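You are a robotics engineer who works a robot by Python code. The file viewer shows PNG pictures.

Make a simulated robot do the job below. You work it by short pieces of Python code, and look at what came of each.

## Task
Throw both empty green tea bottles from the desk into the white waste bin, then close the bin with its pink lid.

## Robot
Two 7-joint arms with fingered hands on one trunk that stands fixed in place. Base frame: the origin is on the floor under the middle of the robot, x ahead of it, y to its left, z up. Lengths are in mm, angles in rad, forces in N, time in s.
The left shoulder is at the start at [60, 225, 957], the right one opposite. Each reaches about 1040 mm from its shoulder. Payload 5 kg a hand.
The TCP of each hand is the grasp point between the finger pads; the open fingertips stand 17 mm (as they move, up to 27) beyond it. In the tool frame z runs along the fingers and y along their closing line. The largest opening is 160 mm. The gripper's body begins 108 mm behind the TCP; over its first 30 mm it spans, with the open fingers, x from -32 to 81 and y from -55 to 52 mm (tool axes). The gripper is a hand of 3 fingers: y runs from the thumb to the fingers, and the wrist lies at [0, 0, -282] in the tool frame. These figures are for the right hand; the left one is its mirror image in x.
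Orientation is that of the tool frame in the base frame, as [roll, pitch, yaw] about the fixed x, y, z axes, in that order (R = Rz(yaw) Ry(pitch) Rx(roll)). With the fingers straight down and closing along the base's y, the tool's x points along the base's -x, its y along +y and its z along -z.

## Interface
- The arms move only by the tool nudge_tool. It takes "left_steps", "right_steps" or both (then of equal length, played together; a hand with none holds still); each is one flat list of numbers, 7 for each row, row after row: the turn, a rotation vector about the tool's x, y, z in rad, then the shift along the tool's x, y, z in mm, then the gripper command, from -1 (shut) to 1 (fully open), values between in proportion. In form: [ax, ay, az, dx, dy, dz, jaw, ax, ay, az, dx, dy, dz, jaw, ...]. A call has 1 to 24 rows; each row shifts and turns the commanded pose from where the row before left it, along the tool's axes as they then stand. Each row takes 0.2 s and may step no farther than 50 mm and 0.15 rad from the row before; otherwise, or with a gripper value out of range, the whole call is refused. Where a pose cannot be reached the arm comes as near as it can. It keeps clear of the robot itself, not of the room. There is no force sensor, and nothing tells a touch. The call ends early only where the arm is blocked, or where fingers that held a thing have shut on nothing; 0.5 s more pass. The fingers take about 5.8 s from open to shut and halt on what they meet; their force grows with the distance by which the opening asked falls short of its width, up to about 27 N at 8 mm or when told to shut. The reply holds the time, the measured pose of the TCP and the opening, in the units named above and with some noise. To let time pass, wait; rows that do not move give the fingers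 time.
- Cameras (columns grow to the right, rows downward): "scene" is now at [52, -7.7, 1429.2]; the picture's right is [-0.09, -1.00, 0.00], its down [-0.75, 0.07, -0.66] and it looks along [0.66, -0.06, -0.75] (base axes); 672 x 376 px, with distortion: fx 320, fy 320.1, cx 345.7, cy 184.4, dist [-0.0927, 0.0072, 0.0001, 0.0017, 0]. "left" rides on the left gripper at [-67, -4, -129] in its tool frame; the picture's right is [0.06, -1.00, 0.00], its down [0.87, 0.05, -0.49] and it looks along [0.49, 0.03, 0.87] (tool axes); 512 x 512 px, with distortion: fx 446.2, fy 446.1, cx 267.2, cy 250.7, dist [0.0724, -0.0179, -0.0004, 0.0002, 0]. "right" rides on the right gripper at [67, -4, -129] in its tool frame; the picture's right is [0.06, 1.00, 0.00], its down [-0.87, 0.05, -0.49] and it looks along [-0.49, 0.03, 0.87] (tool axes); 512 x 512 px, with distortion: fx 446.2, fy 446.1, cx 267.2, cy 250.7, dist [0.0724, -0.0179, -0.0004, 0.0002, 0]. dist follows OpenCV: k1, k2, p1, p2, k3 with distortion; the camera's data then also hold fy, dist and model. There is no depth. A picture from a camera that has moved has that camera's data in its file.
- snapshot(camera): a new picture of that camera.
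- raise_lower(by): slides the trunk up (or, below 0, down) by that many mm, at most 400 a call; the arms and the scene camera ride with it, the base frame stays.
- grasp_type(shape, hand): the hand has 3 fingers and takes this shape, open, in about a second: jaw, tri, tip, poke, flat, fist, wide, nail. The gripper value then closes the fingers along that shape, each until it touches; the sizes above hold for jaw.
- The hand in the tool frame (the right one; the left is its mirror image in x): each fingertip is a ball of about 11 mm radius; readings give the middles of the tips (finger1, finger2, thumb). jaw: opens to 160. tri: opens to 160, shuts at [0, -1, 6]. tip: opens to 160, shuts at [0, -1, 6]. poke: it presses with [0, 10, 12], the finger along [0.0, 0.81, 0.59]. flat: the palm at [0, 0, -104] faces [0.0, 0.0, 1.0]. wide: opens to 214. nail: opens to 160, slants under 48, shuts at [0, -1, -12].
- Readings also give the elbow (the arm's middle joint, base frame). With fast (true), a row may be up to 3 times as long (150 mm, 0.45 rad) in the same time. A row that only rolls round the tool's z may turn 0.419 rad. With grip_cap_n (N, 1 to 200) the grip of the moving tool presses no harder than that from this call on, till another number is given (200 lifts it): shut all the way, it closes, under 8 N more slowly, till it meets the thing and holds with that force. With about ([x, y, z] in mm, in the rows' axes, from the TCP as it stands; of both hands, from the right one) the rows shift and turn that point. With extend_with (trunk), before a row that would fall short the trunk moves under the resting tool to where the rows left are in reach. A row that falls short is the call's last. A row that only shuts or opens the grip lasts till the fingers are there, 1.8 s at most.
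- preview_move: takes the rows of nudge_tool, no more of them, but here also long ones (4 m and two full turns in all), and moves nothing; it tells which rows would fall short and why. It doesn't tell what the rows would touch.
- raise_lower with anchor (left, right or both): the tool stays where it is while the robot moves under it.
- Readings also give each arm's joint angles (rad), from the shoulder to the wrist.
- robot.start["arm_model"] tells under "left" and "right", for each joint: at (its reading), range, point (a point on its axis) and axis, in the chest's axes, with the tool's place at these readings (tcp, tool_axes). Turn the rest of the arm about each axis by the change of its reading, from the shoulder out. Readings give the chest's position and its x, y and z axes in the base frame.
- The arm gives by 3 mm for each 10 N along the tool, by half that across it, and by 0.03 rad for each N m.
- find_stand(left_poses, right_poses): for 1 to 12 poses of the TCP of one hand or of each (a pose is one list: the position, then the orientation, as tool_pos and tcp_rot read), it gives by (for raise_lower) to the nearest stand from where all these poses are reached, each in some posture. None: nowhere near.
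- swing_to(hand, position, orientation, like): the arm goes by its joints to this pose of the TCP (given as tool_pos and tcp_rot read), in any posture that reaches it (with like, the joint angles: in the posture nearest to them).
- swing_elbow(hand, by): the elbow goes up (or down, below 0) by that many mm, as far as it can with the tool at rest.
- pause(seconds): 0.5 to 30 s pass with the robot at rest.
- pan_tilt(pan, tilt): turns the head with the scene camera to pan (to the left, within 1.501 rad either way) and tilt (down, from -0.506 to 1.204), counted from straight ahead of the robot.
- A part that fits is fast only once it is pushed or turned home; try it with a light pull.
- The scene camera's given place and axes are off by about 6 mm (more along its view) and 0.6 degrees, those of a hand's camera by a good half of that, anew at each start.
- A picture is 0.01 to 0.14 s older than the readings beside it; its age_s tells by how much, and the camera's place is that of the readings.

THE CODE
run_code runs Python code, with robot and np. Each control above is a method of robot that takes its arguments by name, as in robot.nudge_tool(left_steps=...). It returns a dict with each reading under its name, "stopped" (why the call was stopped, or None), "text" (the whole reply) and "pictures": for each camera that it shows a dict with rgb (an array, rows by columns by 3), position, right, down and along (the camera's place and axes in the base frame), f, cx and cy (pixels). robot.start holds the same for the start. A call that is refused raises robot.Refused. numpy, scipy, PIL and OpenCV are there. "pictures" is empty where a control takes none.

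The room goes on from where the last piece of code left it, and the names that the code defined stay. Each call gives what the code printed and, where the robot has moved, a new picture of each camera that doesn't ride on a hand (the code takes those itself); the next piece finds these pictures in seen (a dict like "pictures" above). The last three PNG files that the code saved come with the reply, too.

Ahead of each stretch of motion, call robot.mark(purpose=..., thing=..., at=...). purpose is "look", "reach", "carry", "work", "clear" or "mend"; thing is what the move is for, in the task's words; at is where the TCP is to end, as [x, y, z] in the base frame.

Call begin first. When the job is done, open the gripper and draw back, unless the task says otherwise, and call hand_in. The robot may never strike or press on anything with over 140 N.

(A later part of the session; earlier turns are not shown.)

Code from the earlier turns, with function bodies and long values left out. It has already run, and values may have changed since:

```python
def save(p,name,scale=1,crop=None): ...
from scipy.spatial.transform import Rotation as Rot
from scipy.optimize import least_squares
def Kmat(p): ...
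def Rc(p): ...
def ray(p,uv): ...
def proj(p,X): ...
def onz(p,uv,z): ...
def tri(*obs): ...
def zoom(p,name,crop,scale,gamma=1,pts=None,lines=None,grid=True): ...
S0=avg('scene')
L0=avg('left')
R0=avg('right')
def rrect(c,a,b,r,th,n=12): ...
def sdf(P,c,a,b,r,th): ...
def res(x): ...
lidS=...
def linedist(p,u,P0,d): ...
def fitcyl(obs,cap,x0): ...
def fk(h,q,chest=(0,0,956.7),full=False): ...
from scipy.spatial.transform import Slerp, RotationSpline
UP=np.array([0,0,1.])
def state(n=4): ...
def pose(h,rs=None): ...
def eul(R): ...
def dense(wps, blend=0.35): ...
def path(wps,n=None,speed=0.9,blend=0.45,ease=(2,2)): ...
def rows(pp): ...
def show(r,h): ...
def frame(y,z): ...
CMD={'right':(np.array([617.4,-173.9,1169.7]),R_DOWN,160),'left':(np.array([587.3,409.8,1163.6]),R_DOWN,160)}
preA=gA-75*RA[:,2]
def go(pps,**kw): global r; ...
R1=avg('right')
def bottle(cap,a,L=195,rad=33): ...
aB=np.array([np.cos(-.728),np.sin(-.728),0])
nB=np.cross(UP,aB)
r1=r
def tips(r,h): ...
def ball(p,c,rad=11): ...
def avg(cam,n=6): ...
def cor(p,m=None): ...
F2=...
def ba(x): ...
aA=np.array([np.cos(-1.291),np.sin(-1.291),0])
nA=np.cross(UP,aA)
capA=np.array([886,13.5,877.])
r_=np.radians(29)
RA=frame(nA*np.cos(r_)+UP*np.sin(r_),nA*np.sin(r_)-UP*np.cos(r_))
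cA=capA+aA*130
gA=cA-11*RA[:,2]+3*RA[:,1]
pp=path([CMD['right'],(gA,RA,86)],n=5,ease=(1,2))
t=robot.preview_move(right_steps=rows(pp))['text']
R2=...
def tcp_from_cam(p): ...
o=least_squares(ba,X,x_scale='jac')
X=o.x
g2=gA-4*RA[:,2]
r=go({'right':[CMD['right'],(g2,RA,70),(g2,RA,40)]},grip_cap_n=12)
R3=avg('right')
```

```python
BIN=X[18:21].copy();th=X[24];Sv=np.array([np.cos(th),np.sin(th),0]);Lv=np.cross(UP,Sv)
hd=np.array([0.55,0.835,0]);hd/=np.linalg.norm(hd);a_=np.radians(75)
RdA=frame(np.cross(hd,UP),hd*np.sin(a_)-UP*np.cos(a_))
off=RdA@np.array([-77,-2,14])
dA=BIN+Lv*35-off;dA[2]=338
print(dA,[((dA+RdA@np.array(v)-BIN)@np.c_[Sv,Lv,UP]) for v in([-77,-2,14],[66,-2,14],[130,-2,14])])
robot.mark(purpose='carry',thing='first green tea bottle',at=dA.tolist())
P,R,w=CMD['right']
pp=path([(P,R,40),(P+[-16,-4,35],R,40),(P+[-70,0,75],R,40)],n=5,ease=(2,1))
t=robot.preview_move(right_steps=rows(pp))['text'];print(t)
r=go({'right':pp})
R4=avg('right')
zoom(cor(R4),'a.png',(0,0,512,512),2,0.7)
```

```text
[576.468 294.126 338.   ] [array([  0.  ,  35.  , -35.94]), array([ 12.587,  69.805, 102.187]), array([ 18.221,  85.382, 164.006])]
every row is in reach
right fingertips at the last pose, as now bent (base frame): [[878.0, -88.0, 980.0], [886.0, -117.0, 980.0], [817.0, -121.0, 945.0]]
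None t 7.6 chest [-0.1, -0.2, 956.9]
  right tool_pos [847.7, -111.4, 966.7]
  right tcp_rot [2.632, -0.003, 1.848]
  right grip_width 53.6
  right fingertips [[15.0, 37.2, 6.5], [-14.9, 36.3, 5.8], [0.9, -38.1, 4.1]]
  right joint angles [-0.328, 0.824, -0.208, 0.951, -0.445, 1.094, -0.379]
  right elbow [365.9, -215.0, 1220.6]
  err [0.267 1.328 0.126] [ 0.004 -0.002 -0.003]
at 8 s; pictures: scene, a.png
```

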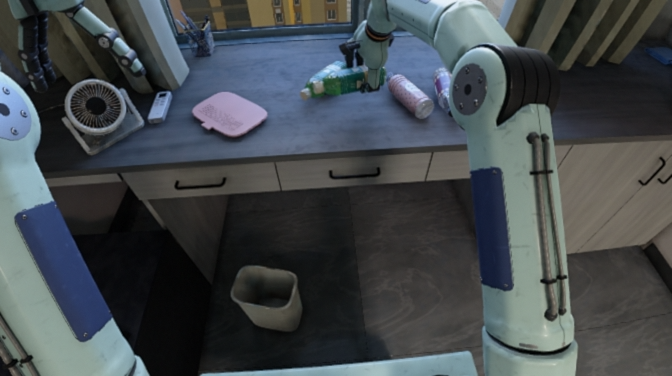

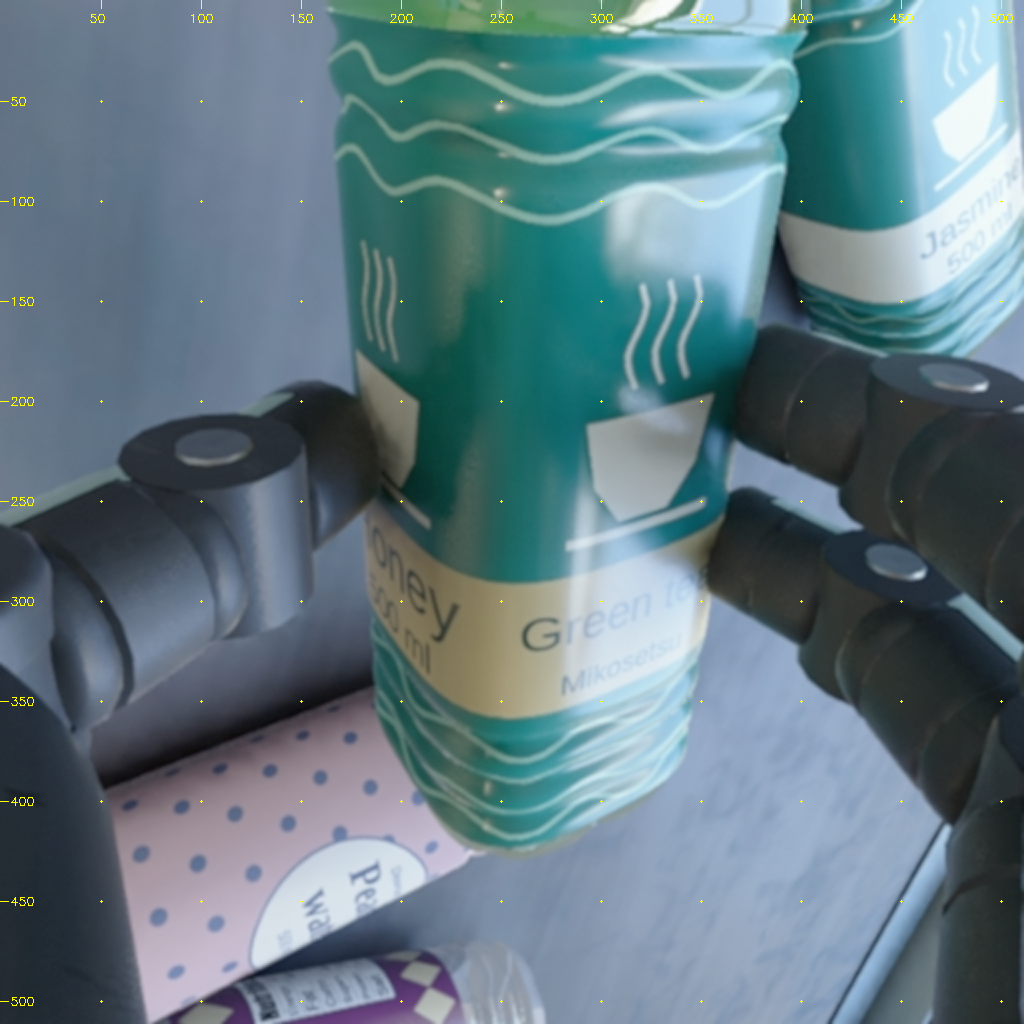

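```python
import itertools
def boxpts(lo,hi,n=3): return np.array(list(itertools.product(*[np.linspace(a,b,n) for a,b in zip(lo,hi)])))
def handpts(h,w):
    s=1 if h=='right' else -1
    p=np.vstack([boxpts([-26,-w/2-25,-20],[26,w/2+25,17]),boxpts([-30,-w/2-45,-108],[30,w/2+45,-25]),boxpts([-35,-55,-170],[90,55,-108]),boxpts([-50,-50,-330],[50,50,-170])]);p[:,0]*=s;return p
def dbox(P,lo,hi):
    d=np.maximum(np.array(lo)-P,P-np.array(hi));return (np.linalg.norm(np.maximum(d,0),axis=1)+np.minimum(d.max(1),0)).min()
def clear(h,pp,held=None):
    o=[]
    for P,R,w in pp:
        q=handpts(h,max(w,60))
        if held is not None:q=np.vstack([q,held])
        Q=q@R.T+P
        o.append([dbox(Q,[670,-2000,670],[1500,2000,850]),dbox(Q,[100,568,0],[720,1500,520]),dbox(Q,[-300,-260,0],[260,260,330])])
    return np.round(np.array(o).min(0)),np.array(o).argmin(0)
def mixR(Ra,Rb,u): return Slerp([0,1],Rot.from_matrix([Ra,Rb]))(u).as_matrix()
heldA=boxpts([-77,-36,-22],[130,34,50])
pp=path([CMD['right'],(np.array([545,-10,955.]),mixR(RA,RdA,.25),40),(np.array([530,190,620.]),mixR(RA,RdA,.8),40),(dA+[0,0,110],RdA,40)],speed=0.92)
print(len(pp),clear('right',pp,heldA))
print(robot.preview_move(right_steps=rows(pp[:24]+[(dA,RdA,40)]))['text'])
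```

```text
23 (array([ 35., 190., 180.]), array([ 5, 22, 22]))
right hand would fall short: row 23 (row 23: joint 2 at its end (1 is at the shoulder); short by 40.0 mm and 0.0 rad; the last pose is in reach with the trunk moved by -50.0 mm; with extend_with the robot looks for a place from which the rows are in reach)
right fingertips at the last pose, as now bent (base frame): [[613.0, 283.0, 351.0], [609.0, 276.0, 322.0], [547.0, 319.0, 337.0]]
at 8 s; pictures: scene
```

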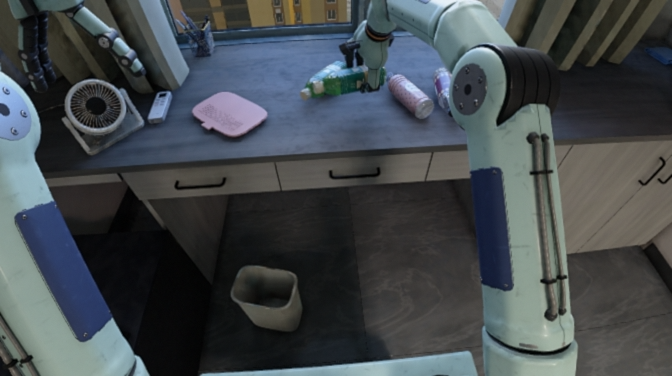

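```python
def planA(adeg,z,Lb,hd):
    hd=np.array(hd,float);hd/=np.linalg.norm(hd);a_=np.radians(adeg)
    Rd=frame(np.cross(hd,UP),hd*np.sin(a_)-UP*np.cos(a_))
    d=BIN+Lv*Lb-Sv*5-Rd@np.array([-77,-2,14]);d[2]=z
    pp=path([CMD['right'],(np.array([535,-10,975.]),mixR(RA,Rd,.25),40),(np.array([530,190,620.]),mixR(RA,Rd,.8),40),(d+[0,0,85],Rd,40)],speed=0.95)
    print(adeg,z,d,[((d+Rd@np.array(v)-BIN)@np.c_[Sv,Lv,UP]) for v in([-77,-2,14],[66,-2,14],[130,-2,14])])
    print(len(pp),clear('right',pp,heldA),robot.preview_move(right_steps=rows(pp[:24]+[(d,Rd,40)]))['text'].split('\n')[0])
    return pp,d,Rd
for a,z,Lb in((70,362,22),(66,345,12),(68,355,17)): planA(a,z,Lb,(0.55,0.835,0))
```

```text
70 362 [572.299 288.308 362.   ] [array([ -5.   ,  22.   , -11.085]), array([ 11.634,  67.993, 123.291]), array([ 19.078,  88.578, 183.431])]
23 (array([ 47., 186., 204.]), array([ 5, 22, 22])) every row is in reach
66 345 [572.909 283.051 345.   ] [array([ -5.   ,  12.   , -26.978]), array([ 14.781,  66.696, 103.659]), array([ 23.634,  91.176, 162.126])]
24 (array([ 48., 183., 206.]), array([ 5, 23, 23])) every row is in reach
68 355 [572.609 285.688 355.   ] [array([ -5.   ,  17.   , -17.578]), array([ 13.219,  67.376, 115.009]), array([ 21.372,  89.921, 174.349])]
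23 (array([ 47., 184., 206.]), array([ 5, 22, 22])) every row is in reach
at 8 s; pictures: scene
```

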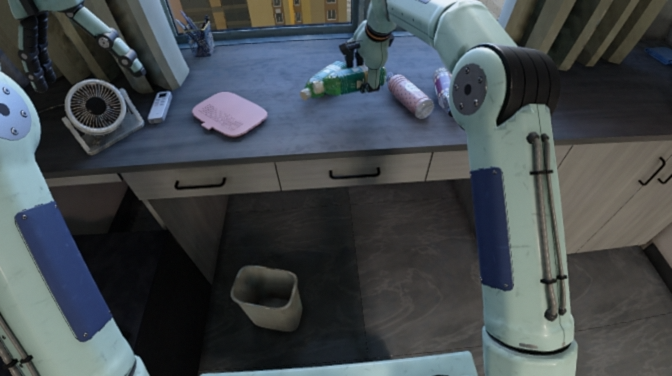

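```python
pp,dA,RdA=planA(70,360,18,(0.55,0.835,0))
robot.mark(purpose='carry',thing='first green tea bottle',at=dA.tolist())
r=go({'right':pp});r5=r
R5=avg('right');S5=avg('scene')
def binlines(): return [rrect(X[18:21],*X[21:25])]
zoom(cor(R5),'a.png',(0,0,512,512),2,0.7,lines=binlines())
zoom(cor(S5),'b.png',(180,190,400,360),5,0.6,lines=binlines())
```

```text
70 360 [571.366 284.419 360.   ] [array([ -5.   ,  18.   , -13.085]), array([ 11.634,  63.993, 121.291]), array([ 19.078,  84.578, 181.431])]
23 (array([ 47., 190., 202.]), array([ 5, 22, 22])) every row is in reach
None t 12.4 chest [1.2, -0.2, 957.6]
  right tool_pos [570.5, 285.4, 444.8]
  right tcp_rot [-3.134, -1.22, 0.983]
  right grip_width 53.6
  right fingertips [[15.0, 37.2, 6.5], [-14.9, 36.3, 5.8], [0.9, -38.1, 4.1]]
  right joint angles [-0.084, 1.843, 0.262, 1.419, -0.365, -1.004, 1.258]
  right elbow [434.3, -137.9, 835.1]
  err [-0.866  0.981 -0.2  ] [-0.     0.003  0.002]
at 12 s; pictures: scene, a.png, b.png
```

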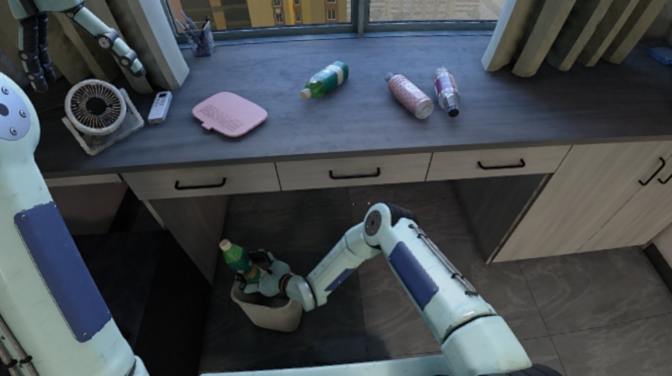

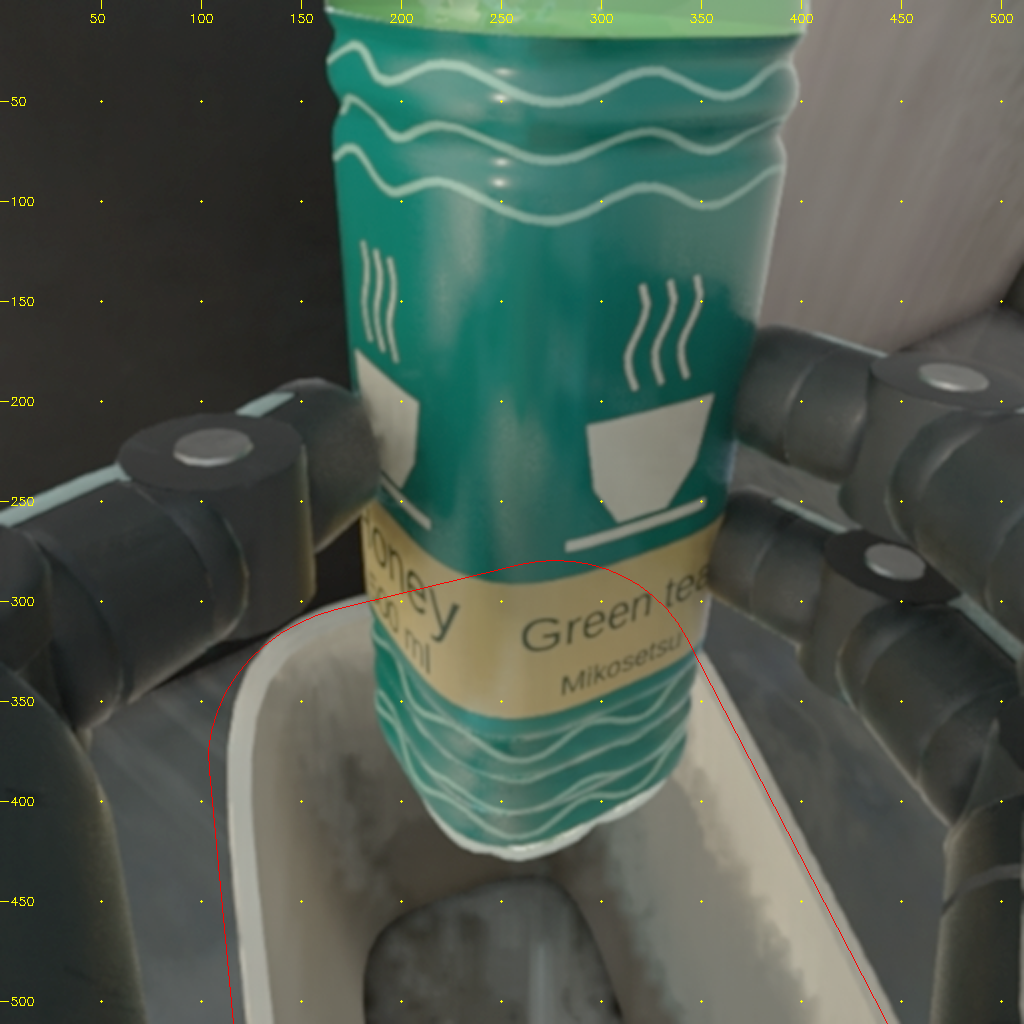

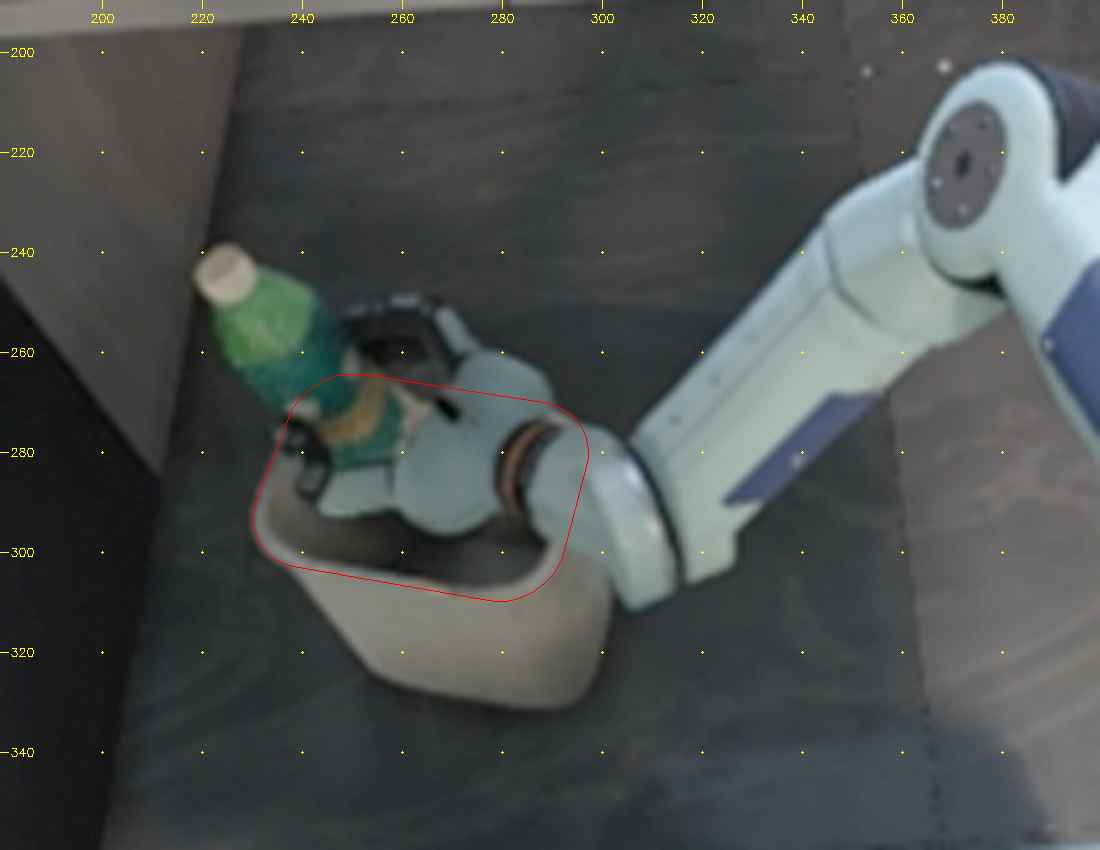

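```python
dA=dA+Sv*2
pp=path([CMD['right'],(dA,RdA,40)],n=4,ease=(1,2))
r=go({'right':pp})
R6=avg('right')
robot.mark(purpose='clear',thing='first green tea bottle',at=dA.tolist())
r=go({'right':[CMD['right'],(dA,RdA,90)]});r7=r
R7=avg('right');S7=avg('scene')
zoom(cor(R7),'a.png',(0,0,512,512),2,0.7,lines=binlines())
zoom(cor(S7),'b.png',(180,190,400,360),5,0.6,lines=binlines())
```

```text
None t 13.6 chest [1.2, -0.3, 957.3]
  right tool_pos [573.2, 285.8, 361.6]
  right tcp_rot [-3.141, -1.221, 0.989]
  right grip_width 53.6
  right fingertips [[15.0, 37.2, 6.5], [-14.9, 36.3, 5.8], [0.9, -38.1, 4.1]]
  right joint angles [-0.077, 2.051, 0.215, 1.105, -0.531, -0.946, 1.4]
  right elbow [398.5, -115.1, 760.8]
  err [-0.111  1.848  1.6  ] [-0.     0.001  0.001]
None t 15.1 chest [1.2, -0.3, 957.3]
  right tool_pos [572.9, 285.7, 361.6]
  right tcp_rot [-3.139, -1.219, 0.989]
  right grip_width 88.6
  right fingertips [[15.1, 55.6, 6.2], [-14.0, 54.6, 5.9], [0.4, -57.7, 4.5]]
  right joint angles [-0.077, 2.049, 0.215, 1.108, -0.525, -0.946, 1.396]
  right elbow [396.5, -115.8, 764.4]
  err [-0.411  1.748  1.6  ] [-0.002  0.002  0.003]
at 15 s; pictures: scene, a.png, b.png
```

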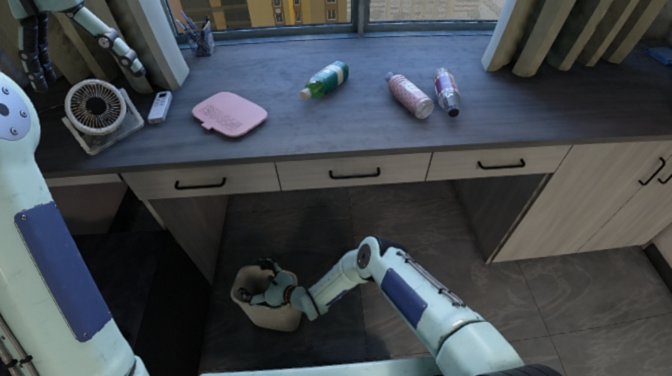

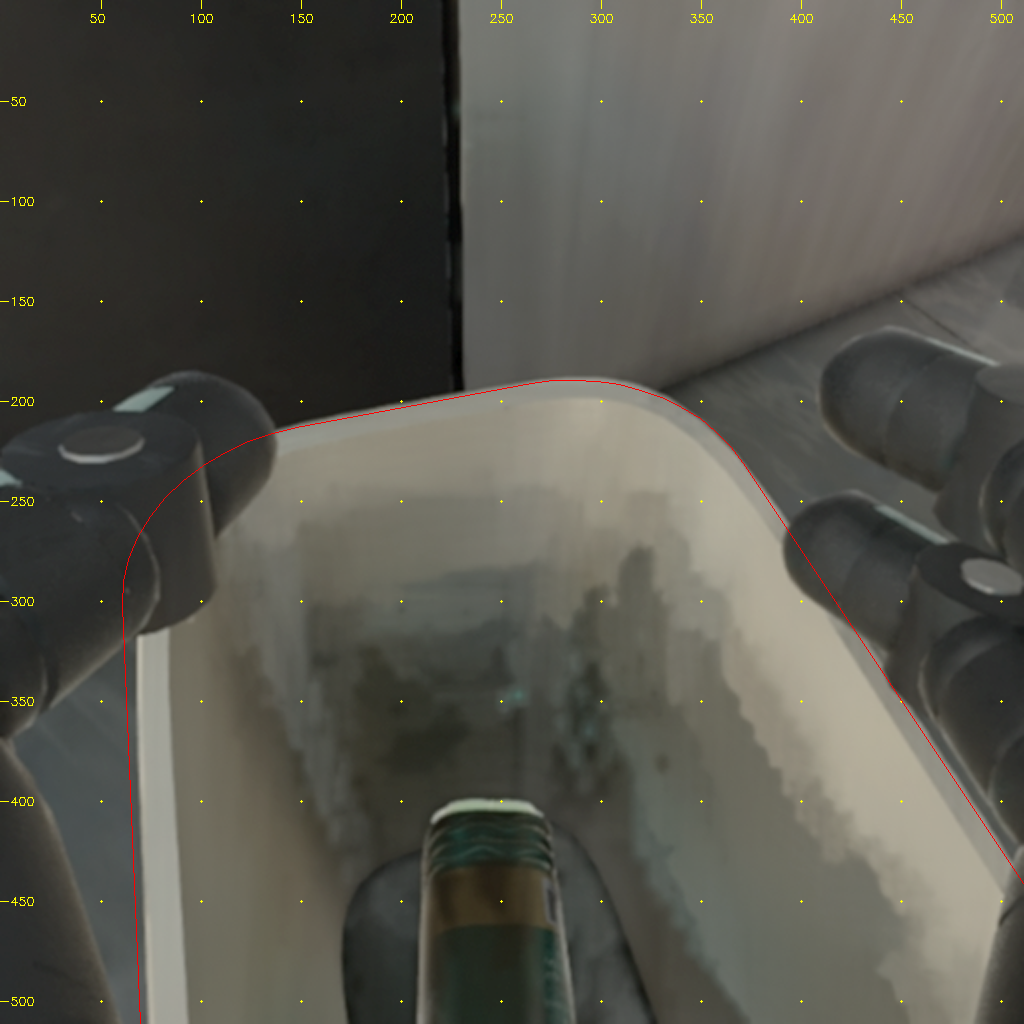

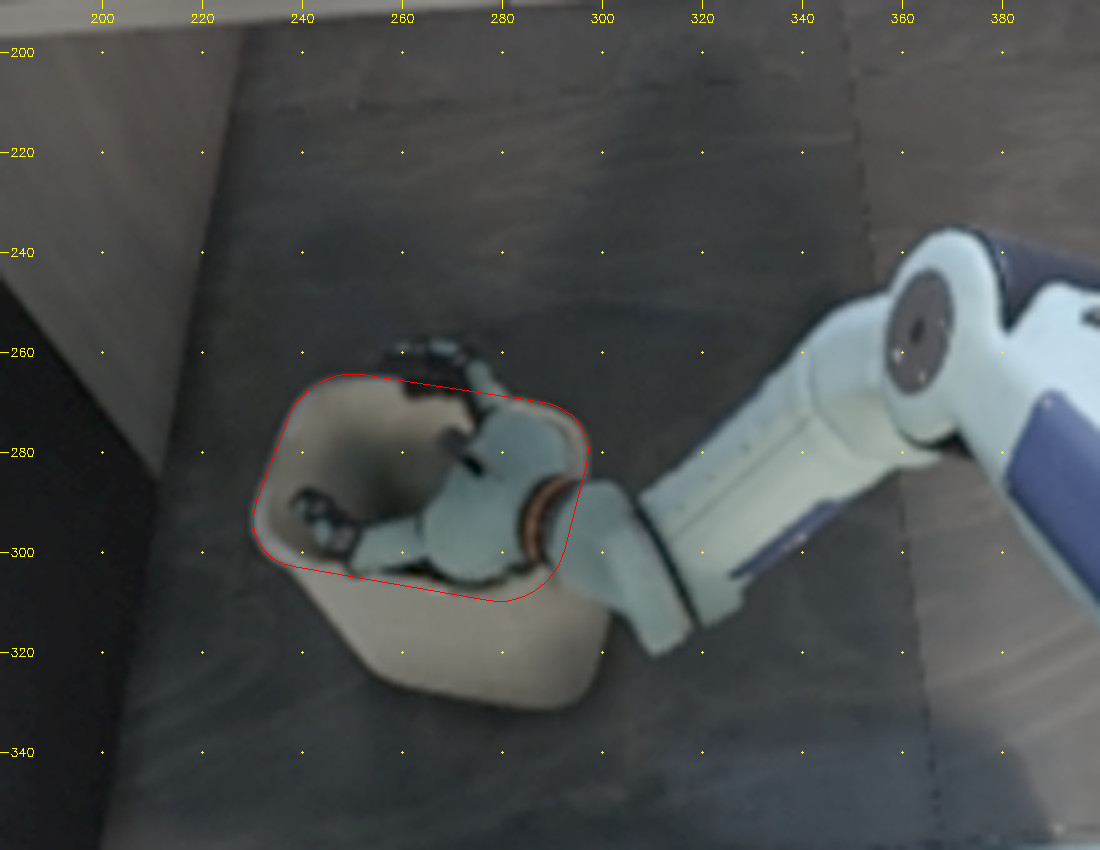

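```python
capB=np.array([898,51,879.])
def tiltframe(a,n,t,rr):
    t,rr=np.radians([t,rr]);y=n*np.cos(rr)+UP*np.sin(rr);z0=n*np.sin(rr)-UP*np.cos(rr)
    return frame(y,z0*np.cos(t)+a*np.sin(t))
RB=tiltframe(aB,nB,50,7)
cB=capB+aB*98
gB=cB-5*RB[:,2]+1*RB[:,1]
preB=gB-60*RB[:,2]+25*UP
hd=np.array([0.28,0.96,0]);a_=np.radians(85)
Rpark=frame(np.cross(hd,UP),hd*np.sin(a_)-UP*np.cos(a_));park=np.array([470,-70,455.])
pl=path([CMD['left'],(preB,RB,88)],speed=0.9);n=len(pl)-1
pr=path([CMD['right'],(dA-110*RdA[:,2]+20*UP,mixR(RdA,Rpark,.25),90),(park,Rpark,90)],n=n)
print(n,clear('left',pl),clear('right',pr))
t=robot.preview_move(left_steps=rows(pl+[(gB,RB,88)]),right_steps=rows(pr+[pr[-1]]))['text'];print(t)
if t.startswith('every row'):
    robot.mark(purpose='reach',thing='second green tea bottle',at=gB.tolist())
    r=go({'left':pl,'right':pr});r8=r
    L8=avg('left');R8=avg('right');S8=avg('scene')
    zoom(cor(L8),'a.png',(0,0,512,512),2,0.7,lines=bottle(capB,aB,203,30)+[ball(L8,c) for c in tips(r,'left')])
    zoom(cor(R8),'b.png',(0,0,512,512),2,0.7,lines=binlines())
```

```text
15 (array([ 57., 574., 831.]), array([15,  7,  9])) (array([198., 225., 130.]), array([ 5,  0, 11]))
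every row is in reach
left fingertips at the last pose, as now bent (base frame): [[1038.0, 46.0, 901.0], [1026.0, 61.0, 878.0], [911.0, -82.0, 868.0]]
right fingertips at the last pose, as now bent (base frame): [[525.0, -78.0, 470.0], [524.0, -80.0, 440.0], [417.0, -48.0, 455.0]]
None t 18.7 chest [-0.2, 0.4, 955.6]
  left tool_pos [930.1, 15.1, 945.6]
  left tcp_rot [2.955, 0.861, 2.273]
  left grip_width 91.6
  left fingertips [[-14.8, 55.0, 6.9], [15.4, 55.3, 7.1], [-0.3, -56.8, 5.6]]
  left joint angles [-0.079, 1.007, 0.297, 0.845, -0.426, 0.703, 0.775]
  left elbow [417.8, 249.2, 1143.3]
  err [-1.159 -0.764  0.008] [0.001 0.003 0.002]
None t 18.7 chest [-0.2, 0.4, 955.6]
  right tool_pos [469.7, -69.5, 454.4]
  right tcp_rot [-3.125, -1.485, 1.269]
  right grip_width 88.4
  right fingertips [[15.1, 55.6, 6.2], [-14.0, 54.6, 5.9], [0.4, -57.7, 4.5]]
  right joint angles [0.511, 1.627, -0.192, 1.564, -1.265, -1.587, 1.848]
  right elbow [404.1, -393.5, 828.6]
  err [-0.3  0.5 -0.6] [ 0.002  0.001 -0.001]
at 19 s; pictures: scene, a.png, b.png
```

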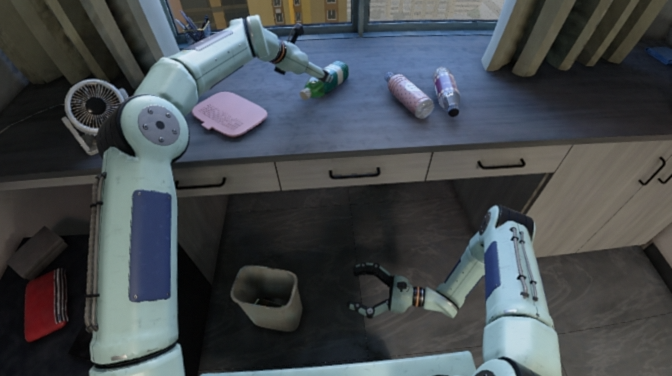

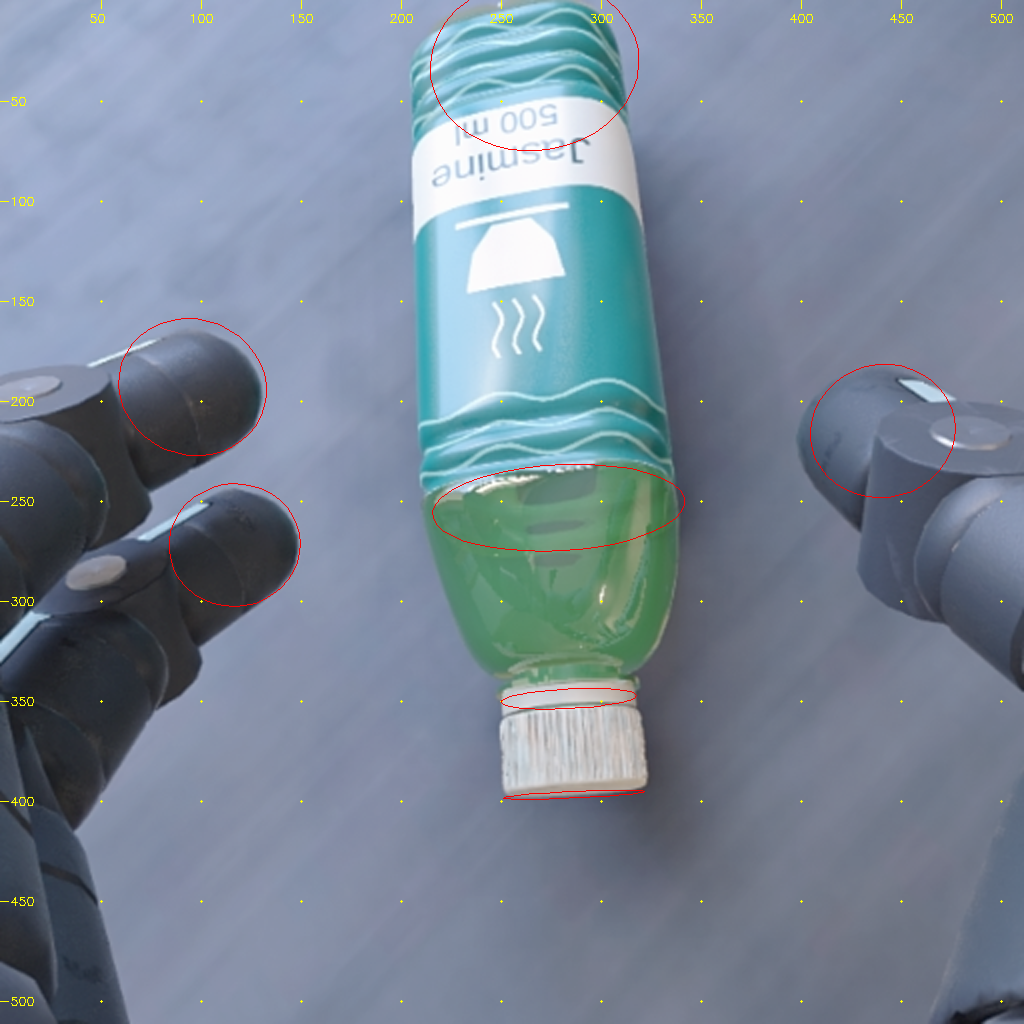

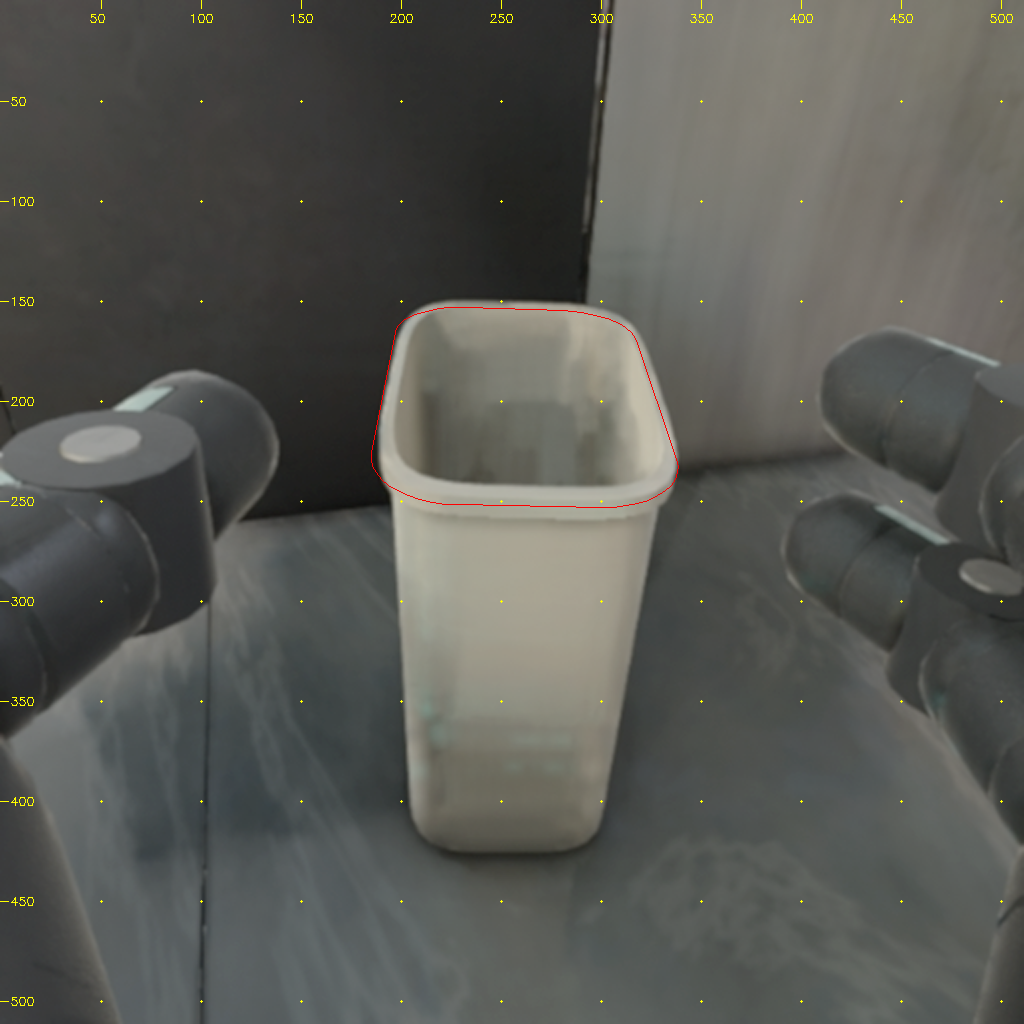

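```python
aB=np.array([np.cos(-.706),np.sin(-.706),0]);nB=np.cross(UP,aB)
RB=tiltframe(aB,nB,50,7);cB=capB+aB*100
gB=cB-5*RB[:,2]+1*RB[:,1]
pl=path([CMD['left'],(gB,RB,86)],n=5,ease=(1,2))
t=robot.preview_move(left_steps=rows(pl))['text'];print(t)
assert t.startswith('every row')
robot.mark(purpose='reach',thing='second green tea bottle',at=gB.tolist())
r=go({'left':pl+[(gB,RB,40)]},grip_cap_n=12)
L9=avg('left')
zoom(cor(L9),'a.png',(0,0,512,512),2,0.7)
if 47<r['left_grip_width']<66:
    robot.mark(purpose='carry',thing='second green tea bottle',at=[563,256,345])
    pl=path([CMD['left'],(gB+[-16,4,35],RB,40),(gB+[-70,15,78],RB,40)],n=5,ease=(2,1))
    r=go({'left':pl})
    L10=avg('left');zoom(cor(L10),'b.png',(0,0,512,512),2,0.7)
```

```text
every row is in reach
left fingertips at the last pose, as now bent (base frame): [[1018.0, 20.0, 896.0], [1005.0, 35.0, 873.0], [938.0, -56.0, 872.0]]
None t 21.7 chest [-0.0, 0.4, 955.6]
  left tool_pos [971.0, -11.6, 882.4]
  left tcp_rot [2.954, 0.864, 2.293]
  left grip_width 51.9
  left fingertips [[-15.9, 37.7, 6.3], [15.1, 34.2, 6.5], [-0.3, -36.7, 4.7]]
  left joint angles [-0.122, 1.246, 0.278, 0.539, -0.433, 0.759, 0.73]
  left elbow [449.5, 203.7, 1062.9]
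  err [-0.571 -0.663  0.088] [-0.001  0.     0.001]
None t 23.2 chest [-0.1, 0.2, 957.2]
  left tool_pos [901.4, 4.1, 959.5]
  left tcp_rot [2.954, 0.867, 2.294]
  left grip_width 51.7
  left fingertips [[-15.9, 37.7, 6.3], [15.1, 34.2, 6.5], [-0.3, -36.7, 4.7]]
  left joint angles [-0.098, 0.899, 0.281, 1.042, -0.463, 0.586, 0.939]
  left elbow [393.8, 261.0, 1181.9]
  err [-0.171  0.037 -0.812] [-0.003 -0.002  0.002]
at 23 s; pictures: scene, a.png, b.png
```

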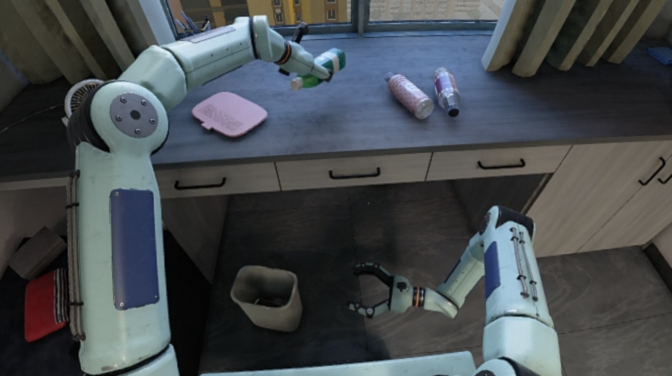

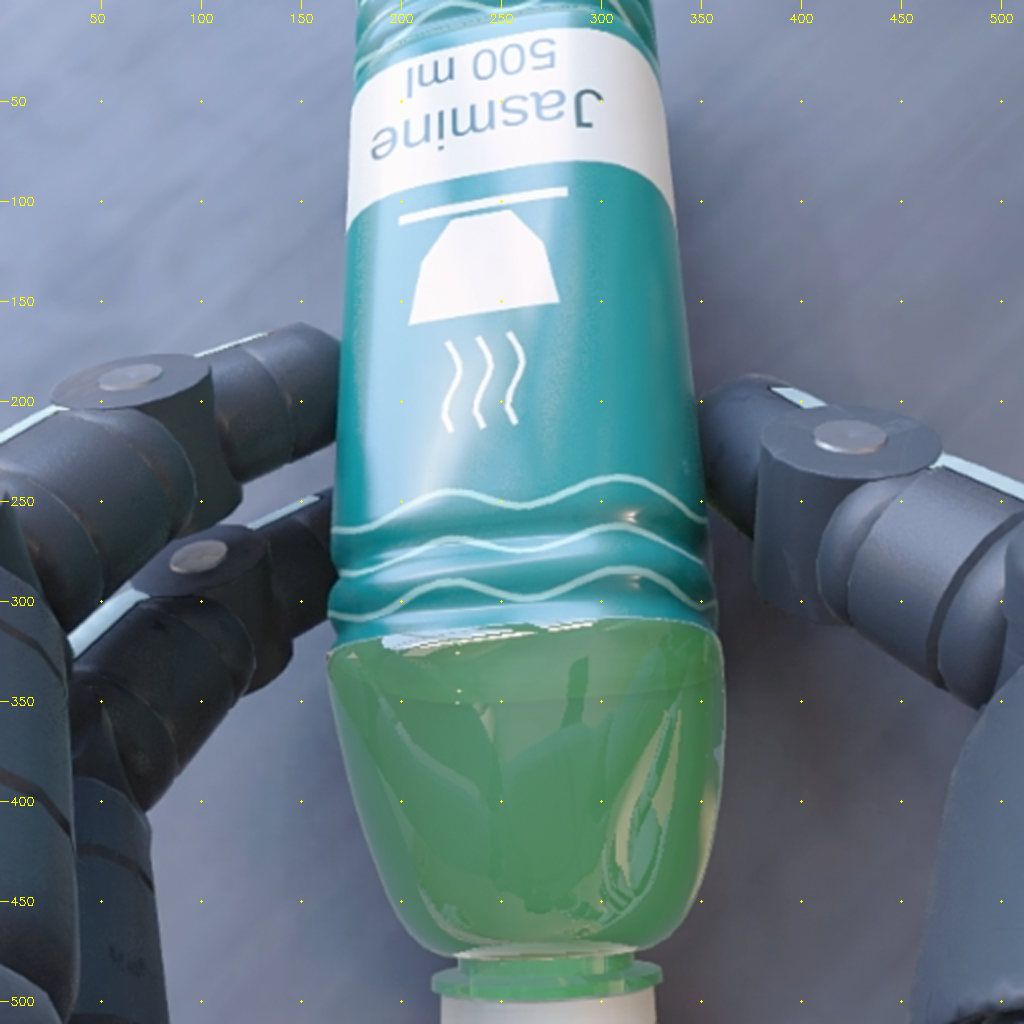

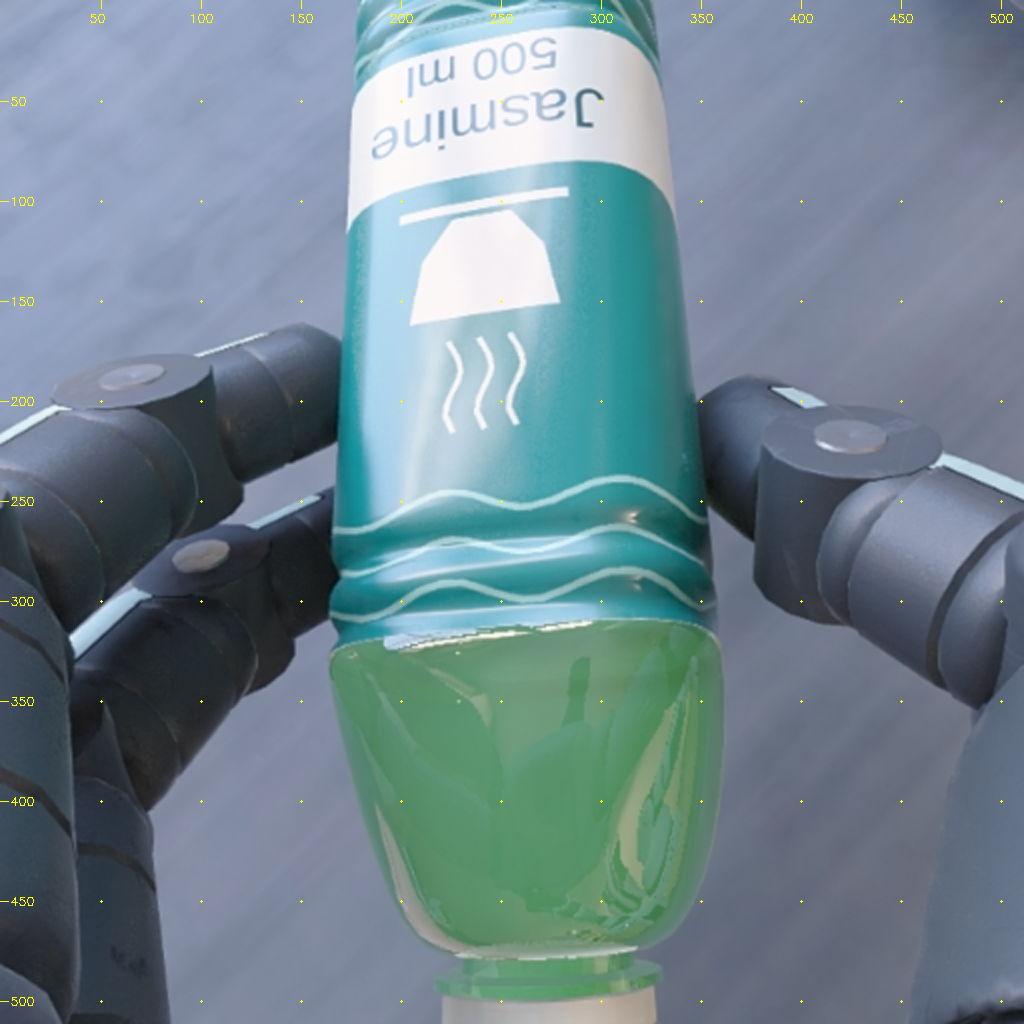

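```python
BINc=BIN+Sv*2
RdB=tiltframe(-Lv,Sv,5,0)
dB=BINc+Lv*6;dB[2]=328
axB=RB.T@aB;upB=RB.T@UP;nBt=RB.T@nB
heldB=np.array([[0,0,5]+axB*s+upB*u+nBt*v for s in(-100,0,103) for u in(-28,28) for v in(-28,28)])
pl=path([CMD['left'],(np.array([525,150,985.]),mixR(RB,RdB,.45),40),(np.array([535,245,640.]),mixR(RB,RdB,.85),40),(dB+[0,0,130],RdB,40)],speed=0.95)
print(len(pl),clear('left',pl,heldB))
t=robot.preview_move(left_steps=rows(pl[:24]+[(dB,RdB,40)]))['text'];print(t)
assert t.startswith('every row') and clear('left',pl,heldB)[0].min()>35 and len(pl)<=25
robot.mark(purpose='carry',thing='second green tea bottle',at=dB.tolist())
r=go({'left':pl});r11=r
L11=avg('left');R11=avg('right')
zoom(cor(L11),'a.png',(0,0,512,512),2,0.7,lines=binlines())
zoom(cor(R11),'b.png',(0,0,512,512),2,0.7,lines=binlines())
```

```text
23 (array([ 37., 214., 265.]), array([22, 22, 22]))
every row is in reach
left fingertips at the last pose, as now bent (base frame): [[599.0, 237.0, 324.0], [604.0, 267.0, 321.0], [530.0, 269.0, 323.0]]
None t 28.2 chest [-0.3, 0.2, 956.7]
  left tool_pos [566.7, 262.8, 457.9]
  left tcp_rot [-3.138, 0.088, 1.334]
  left grip_width 51.7
  left fingertips [[-15.9, 37.7, 6.3], [15.1, 34.2, 6.5], [-0.3, -36.7, 4.7]]
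  left joint angles [0.267, 1.122, 0.021, 1.689, -0.913, 0.459, 0.14]
  left elbow [427.2, 366.1, 1051.0]
  err [ 0.246  1.59  -0.1  ] [ 0.     0.004 -0.002]
at 28 s; pictures: scene, a.png, b.png
```

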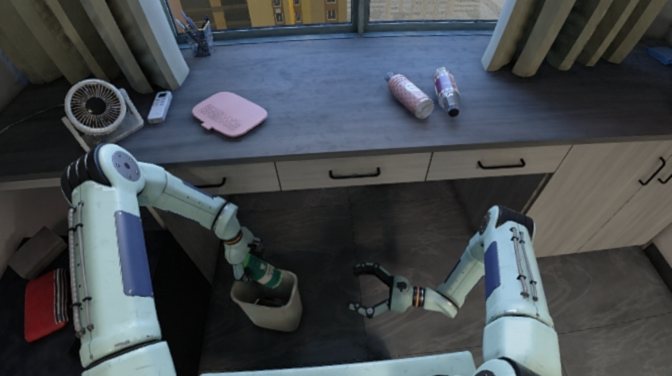

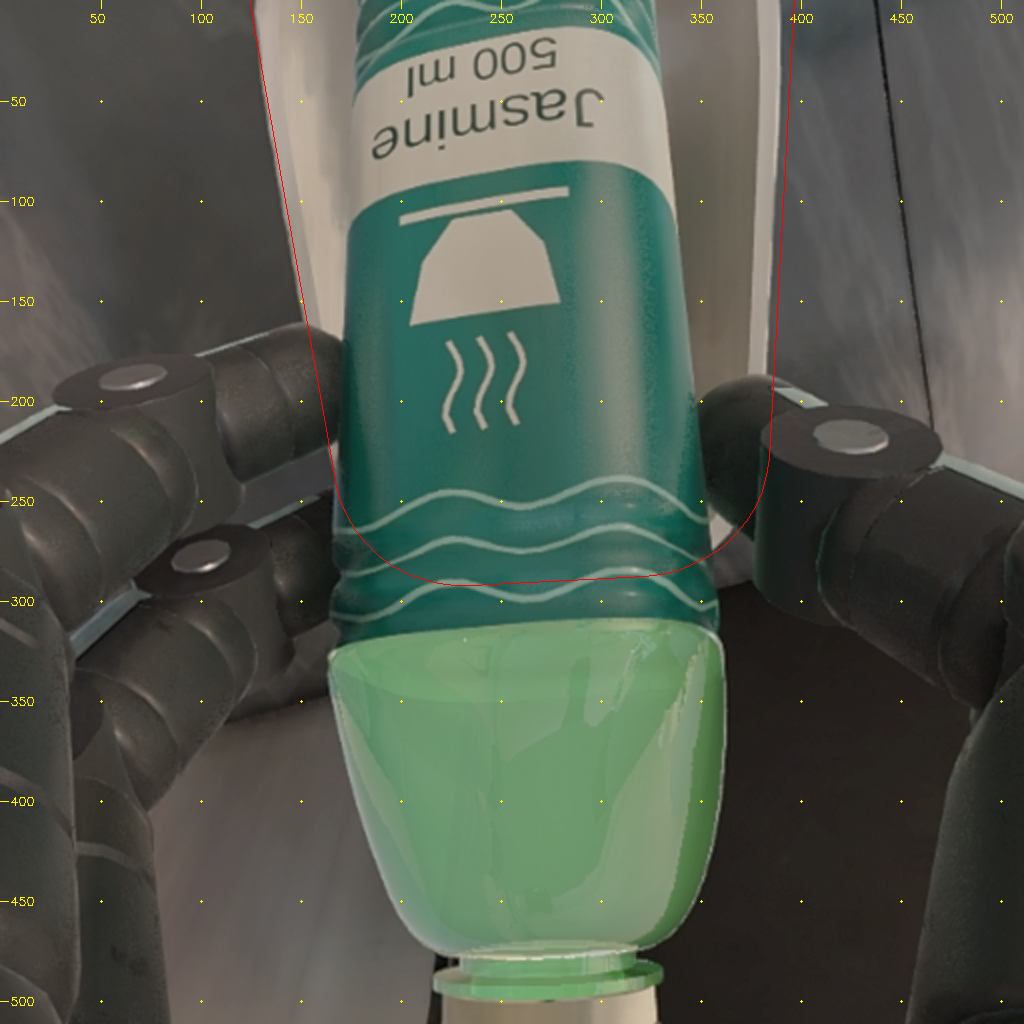

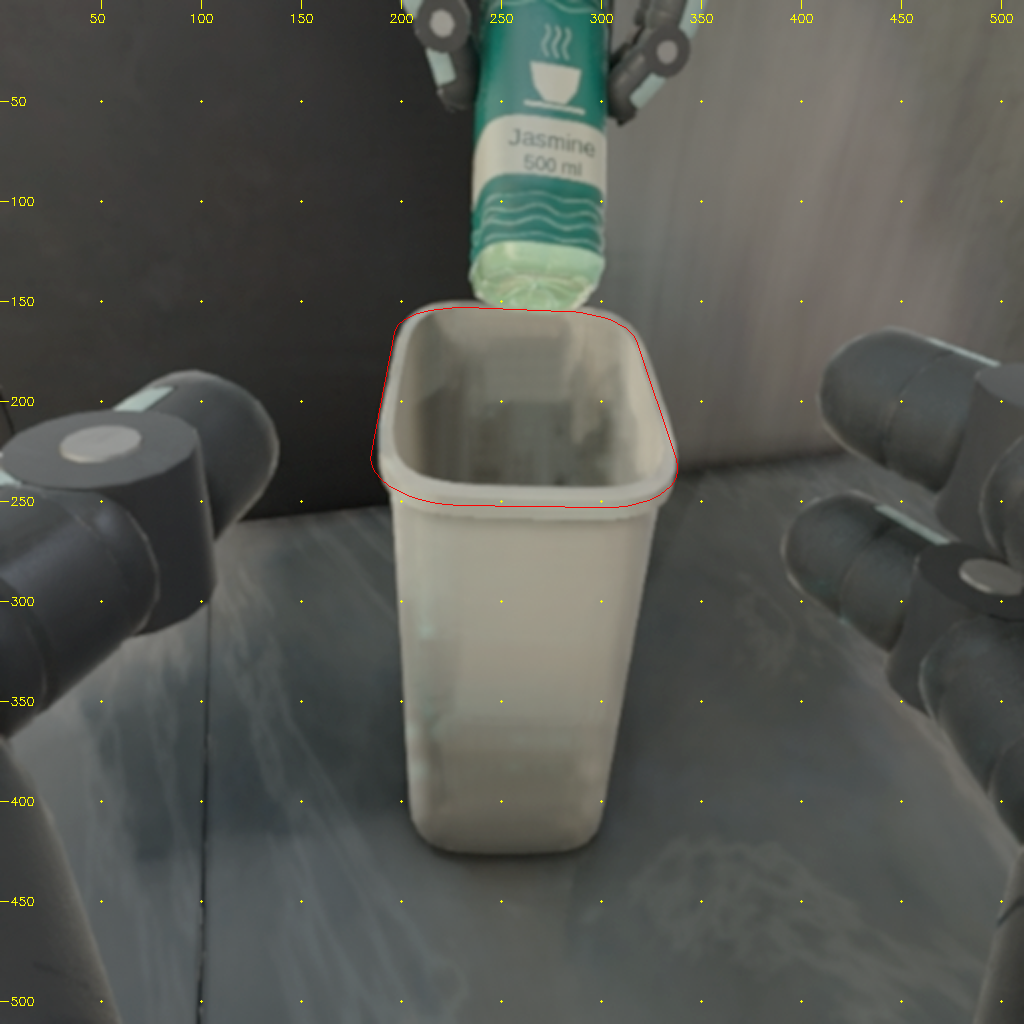

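```python
dB[2]=336
pl=path([CMD['left'],(dB,RdB,40)],n=5,ease=(1,2))
r=go({'left':pl})
robot.mark(purpose='clear',thing='second green tea bottle',at=dB.tolist())
r=go({'left':[CMD['left'],(dB,RdB,88)]});r12=r
L12=avg('left');R12=avg('right');S12=avg('scene')
zoom(cor(L12),'a.png',(0,0,512,512),2,0.7,lines=binlines())
zoom(cor(R12),'b.png',(150,50,370,290),5,0.7,lines=[ball(R12,c) for c in tips(r,'left')])
for z in (855,860,865,870,875):
    c=cor(S0);P=[onz(c,u,z) for u in lidS]
    o=least_squares(lambda x:sdf(P,x[:2],*x[2:]),[860,250,160,230,40,-0.7]);print(z,o.x,np.abs(o.fun).max())
```

```text
None t 29.7 chest [1.0, -0.9, 955.6]
  left tool_pos [565.9, 262.5, 336.0]
  left tcp_rot [-3.138, 0.088, 1.334]
  left grip_width 51.7
  left fingertips [[-15.9, 37.7, 6.3], [15.1, 34.2, 6.5], [-0.3, -36.7, 4.7]]
  left joint angles [0.323, 1.401, -0.003, 1.449, -0.951, 0.396, 0.157]
  left elbow [443.2, 354.2, 937.8]
  err [-0.554  1.29   0.   ] [ 0.     0.004 -0.002]
None t 31.3 chest [1.1, -0.9, 955.6]
  left tool_pos [565.9, 262.6, 336.2]
  left tcp_rot [-3.138, 0.088, 1.334]
  left grip_width 88.1
  left fingertips [[-15.6, 54.0, 6.9], [15.2, 54.2, 6.3], [0.1, -55.4, 4.5]]
  left joint angles [0.321, 1.4, -0.005, 1.45, -0.951, 0.393, 0.159]
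  left elbow [443.2, 354.2, 937.8]
  err [-0.554  1.39   0.2  ] [ 0.     0.004 -0.002]
855 [874.311 279.581 151.593 233.215  45.703  -0.721] 1.8804784589195052
860 [867.132 277.059 150.266 231.174  45.303  -0.721] 1.8640159547894228
865 [859.953 274.536 148.939 229.132  44.903  -0.721] 1.847555516826425
870 [852.773 272.014 147.612 227.091  44.503  -0.721] 1.8310946456048711
875 [845.594 269.491 146.285 225.049  44.103  -0.721] 1.814634021930324
at 31 s; pictures: scene, a.png, b.png
```

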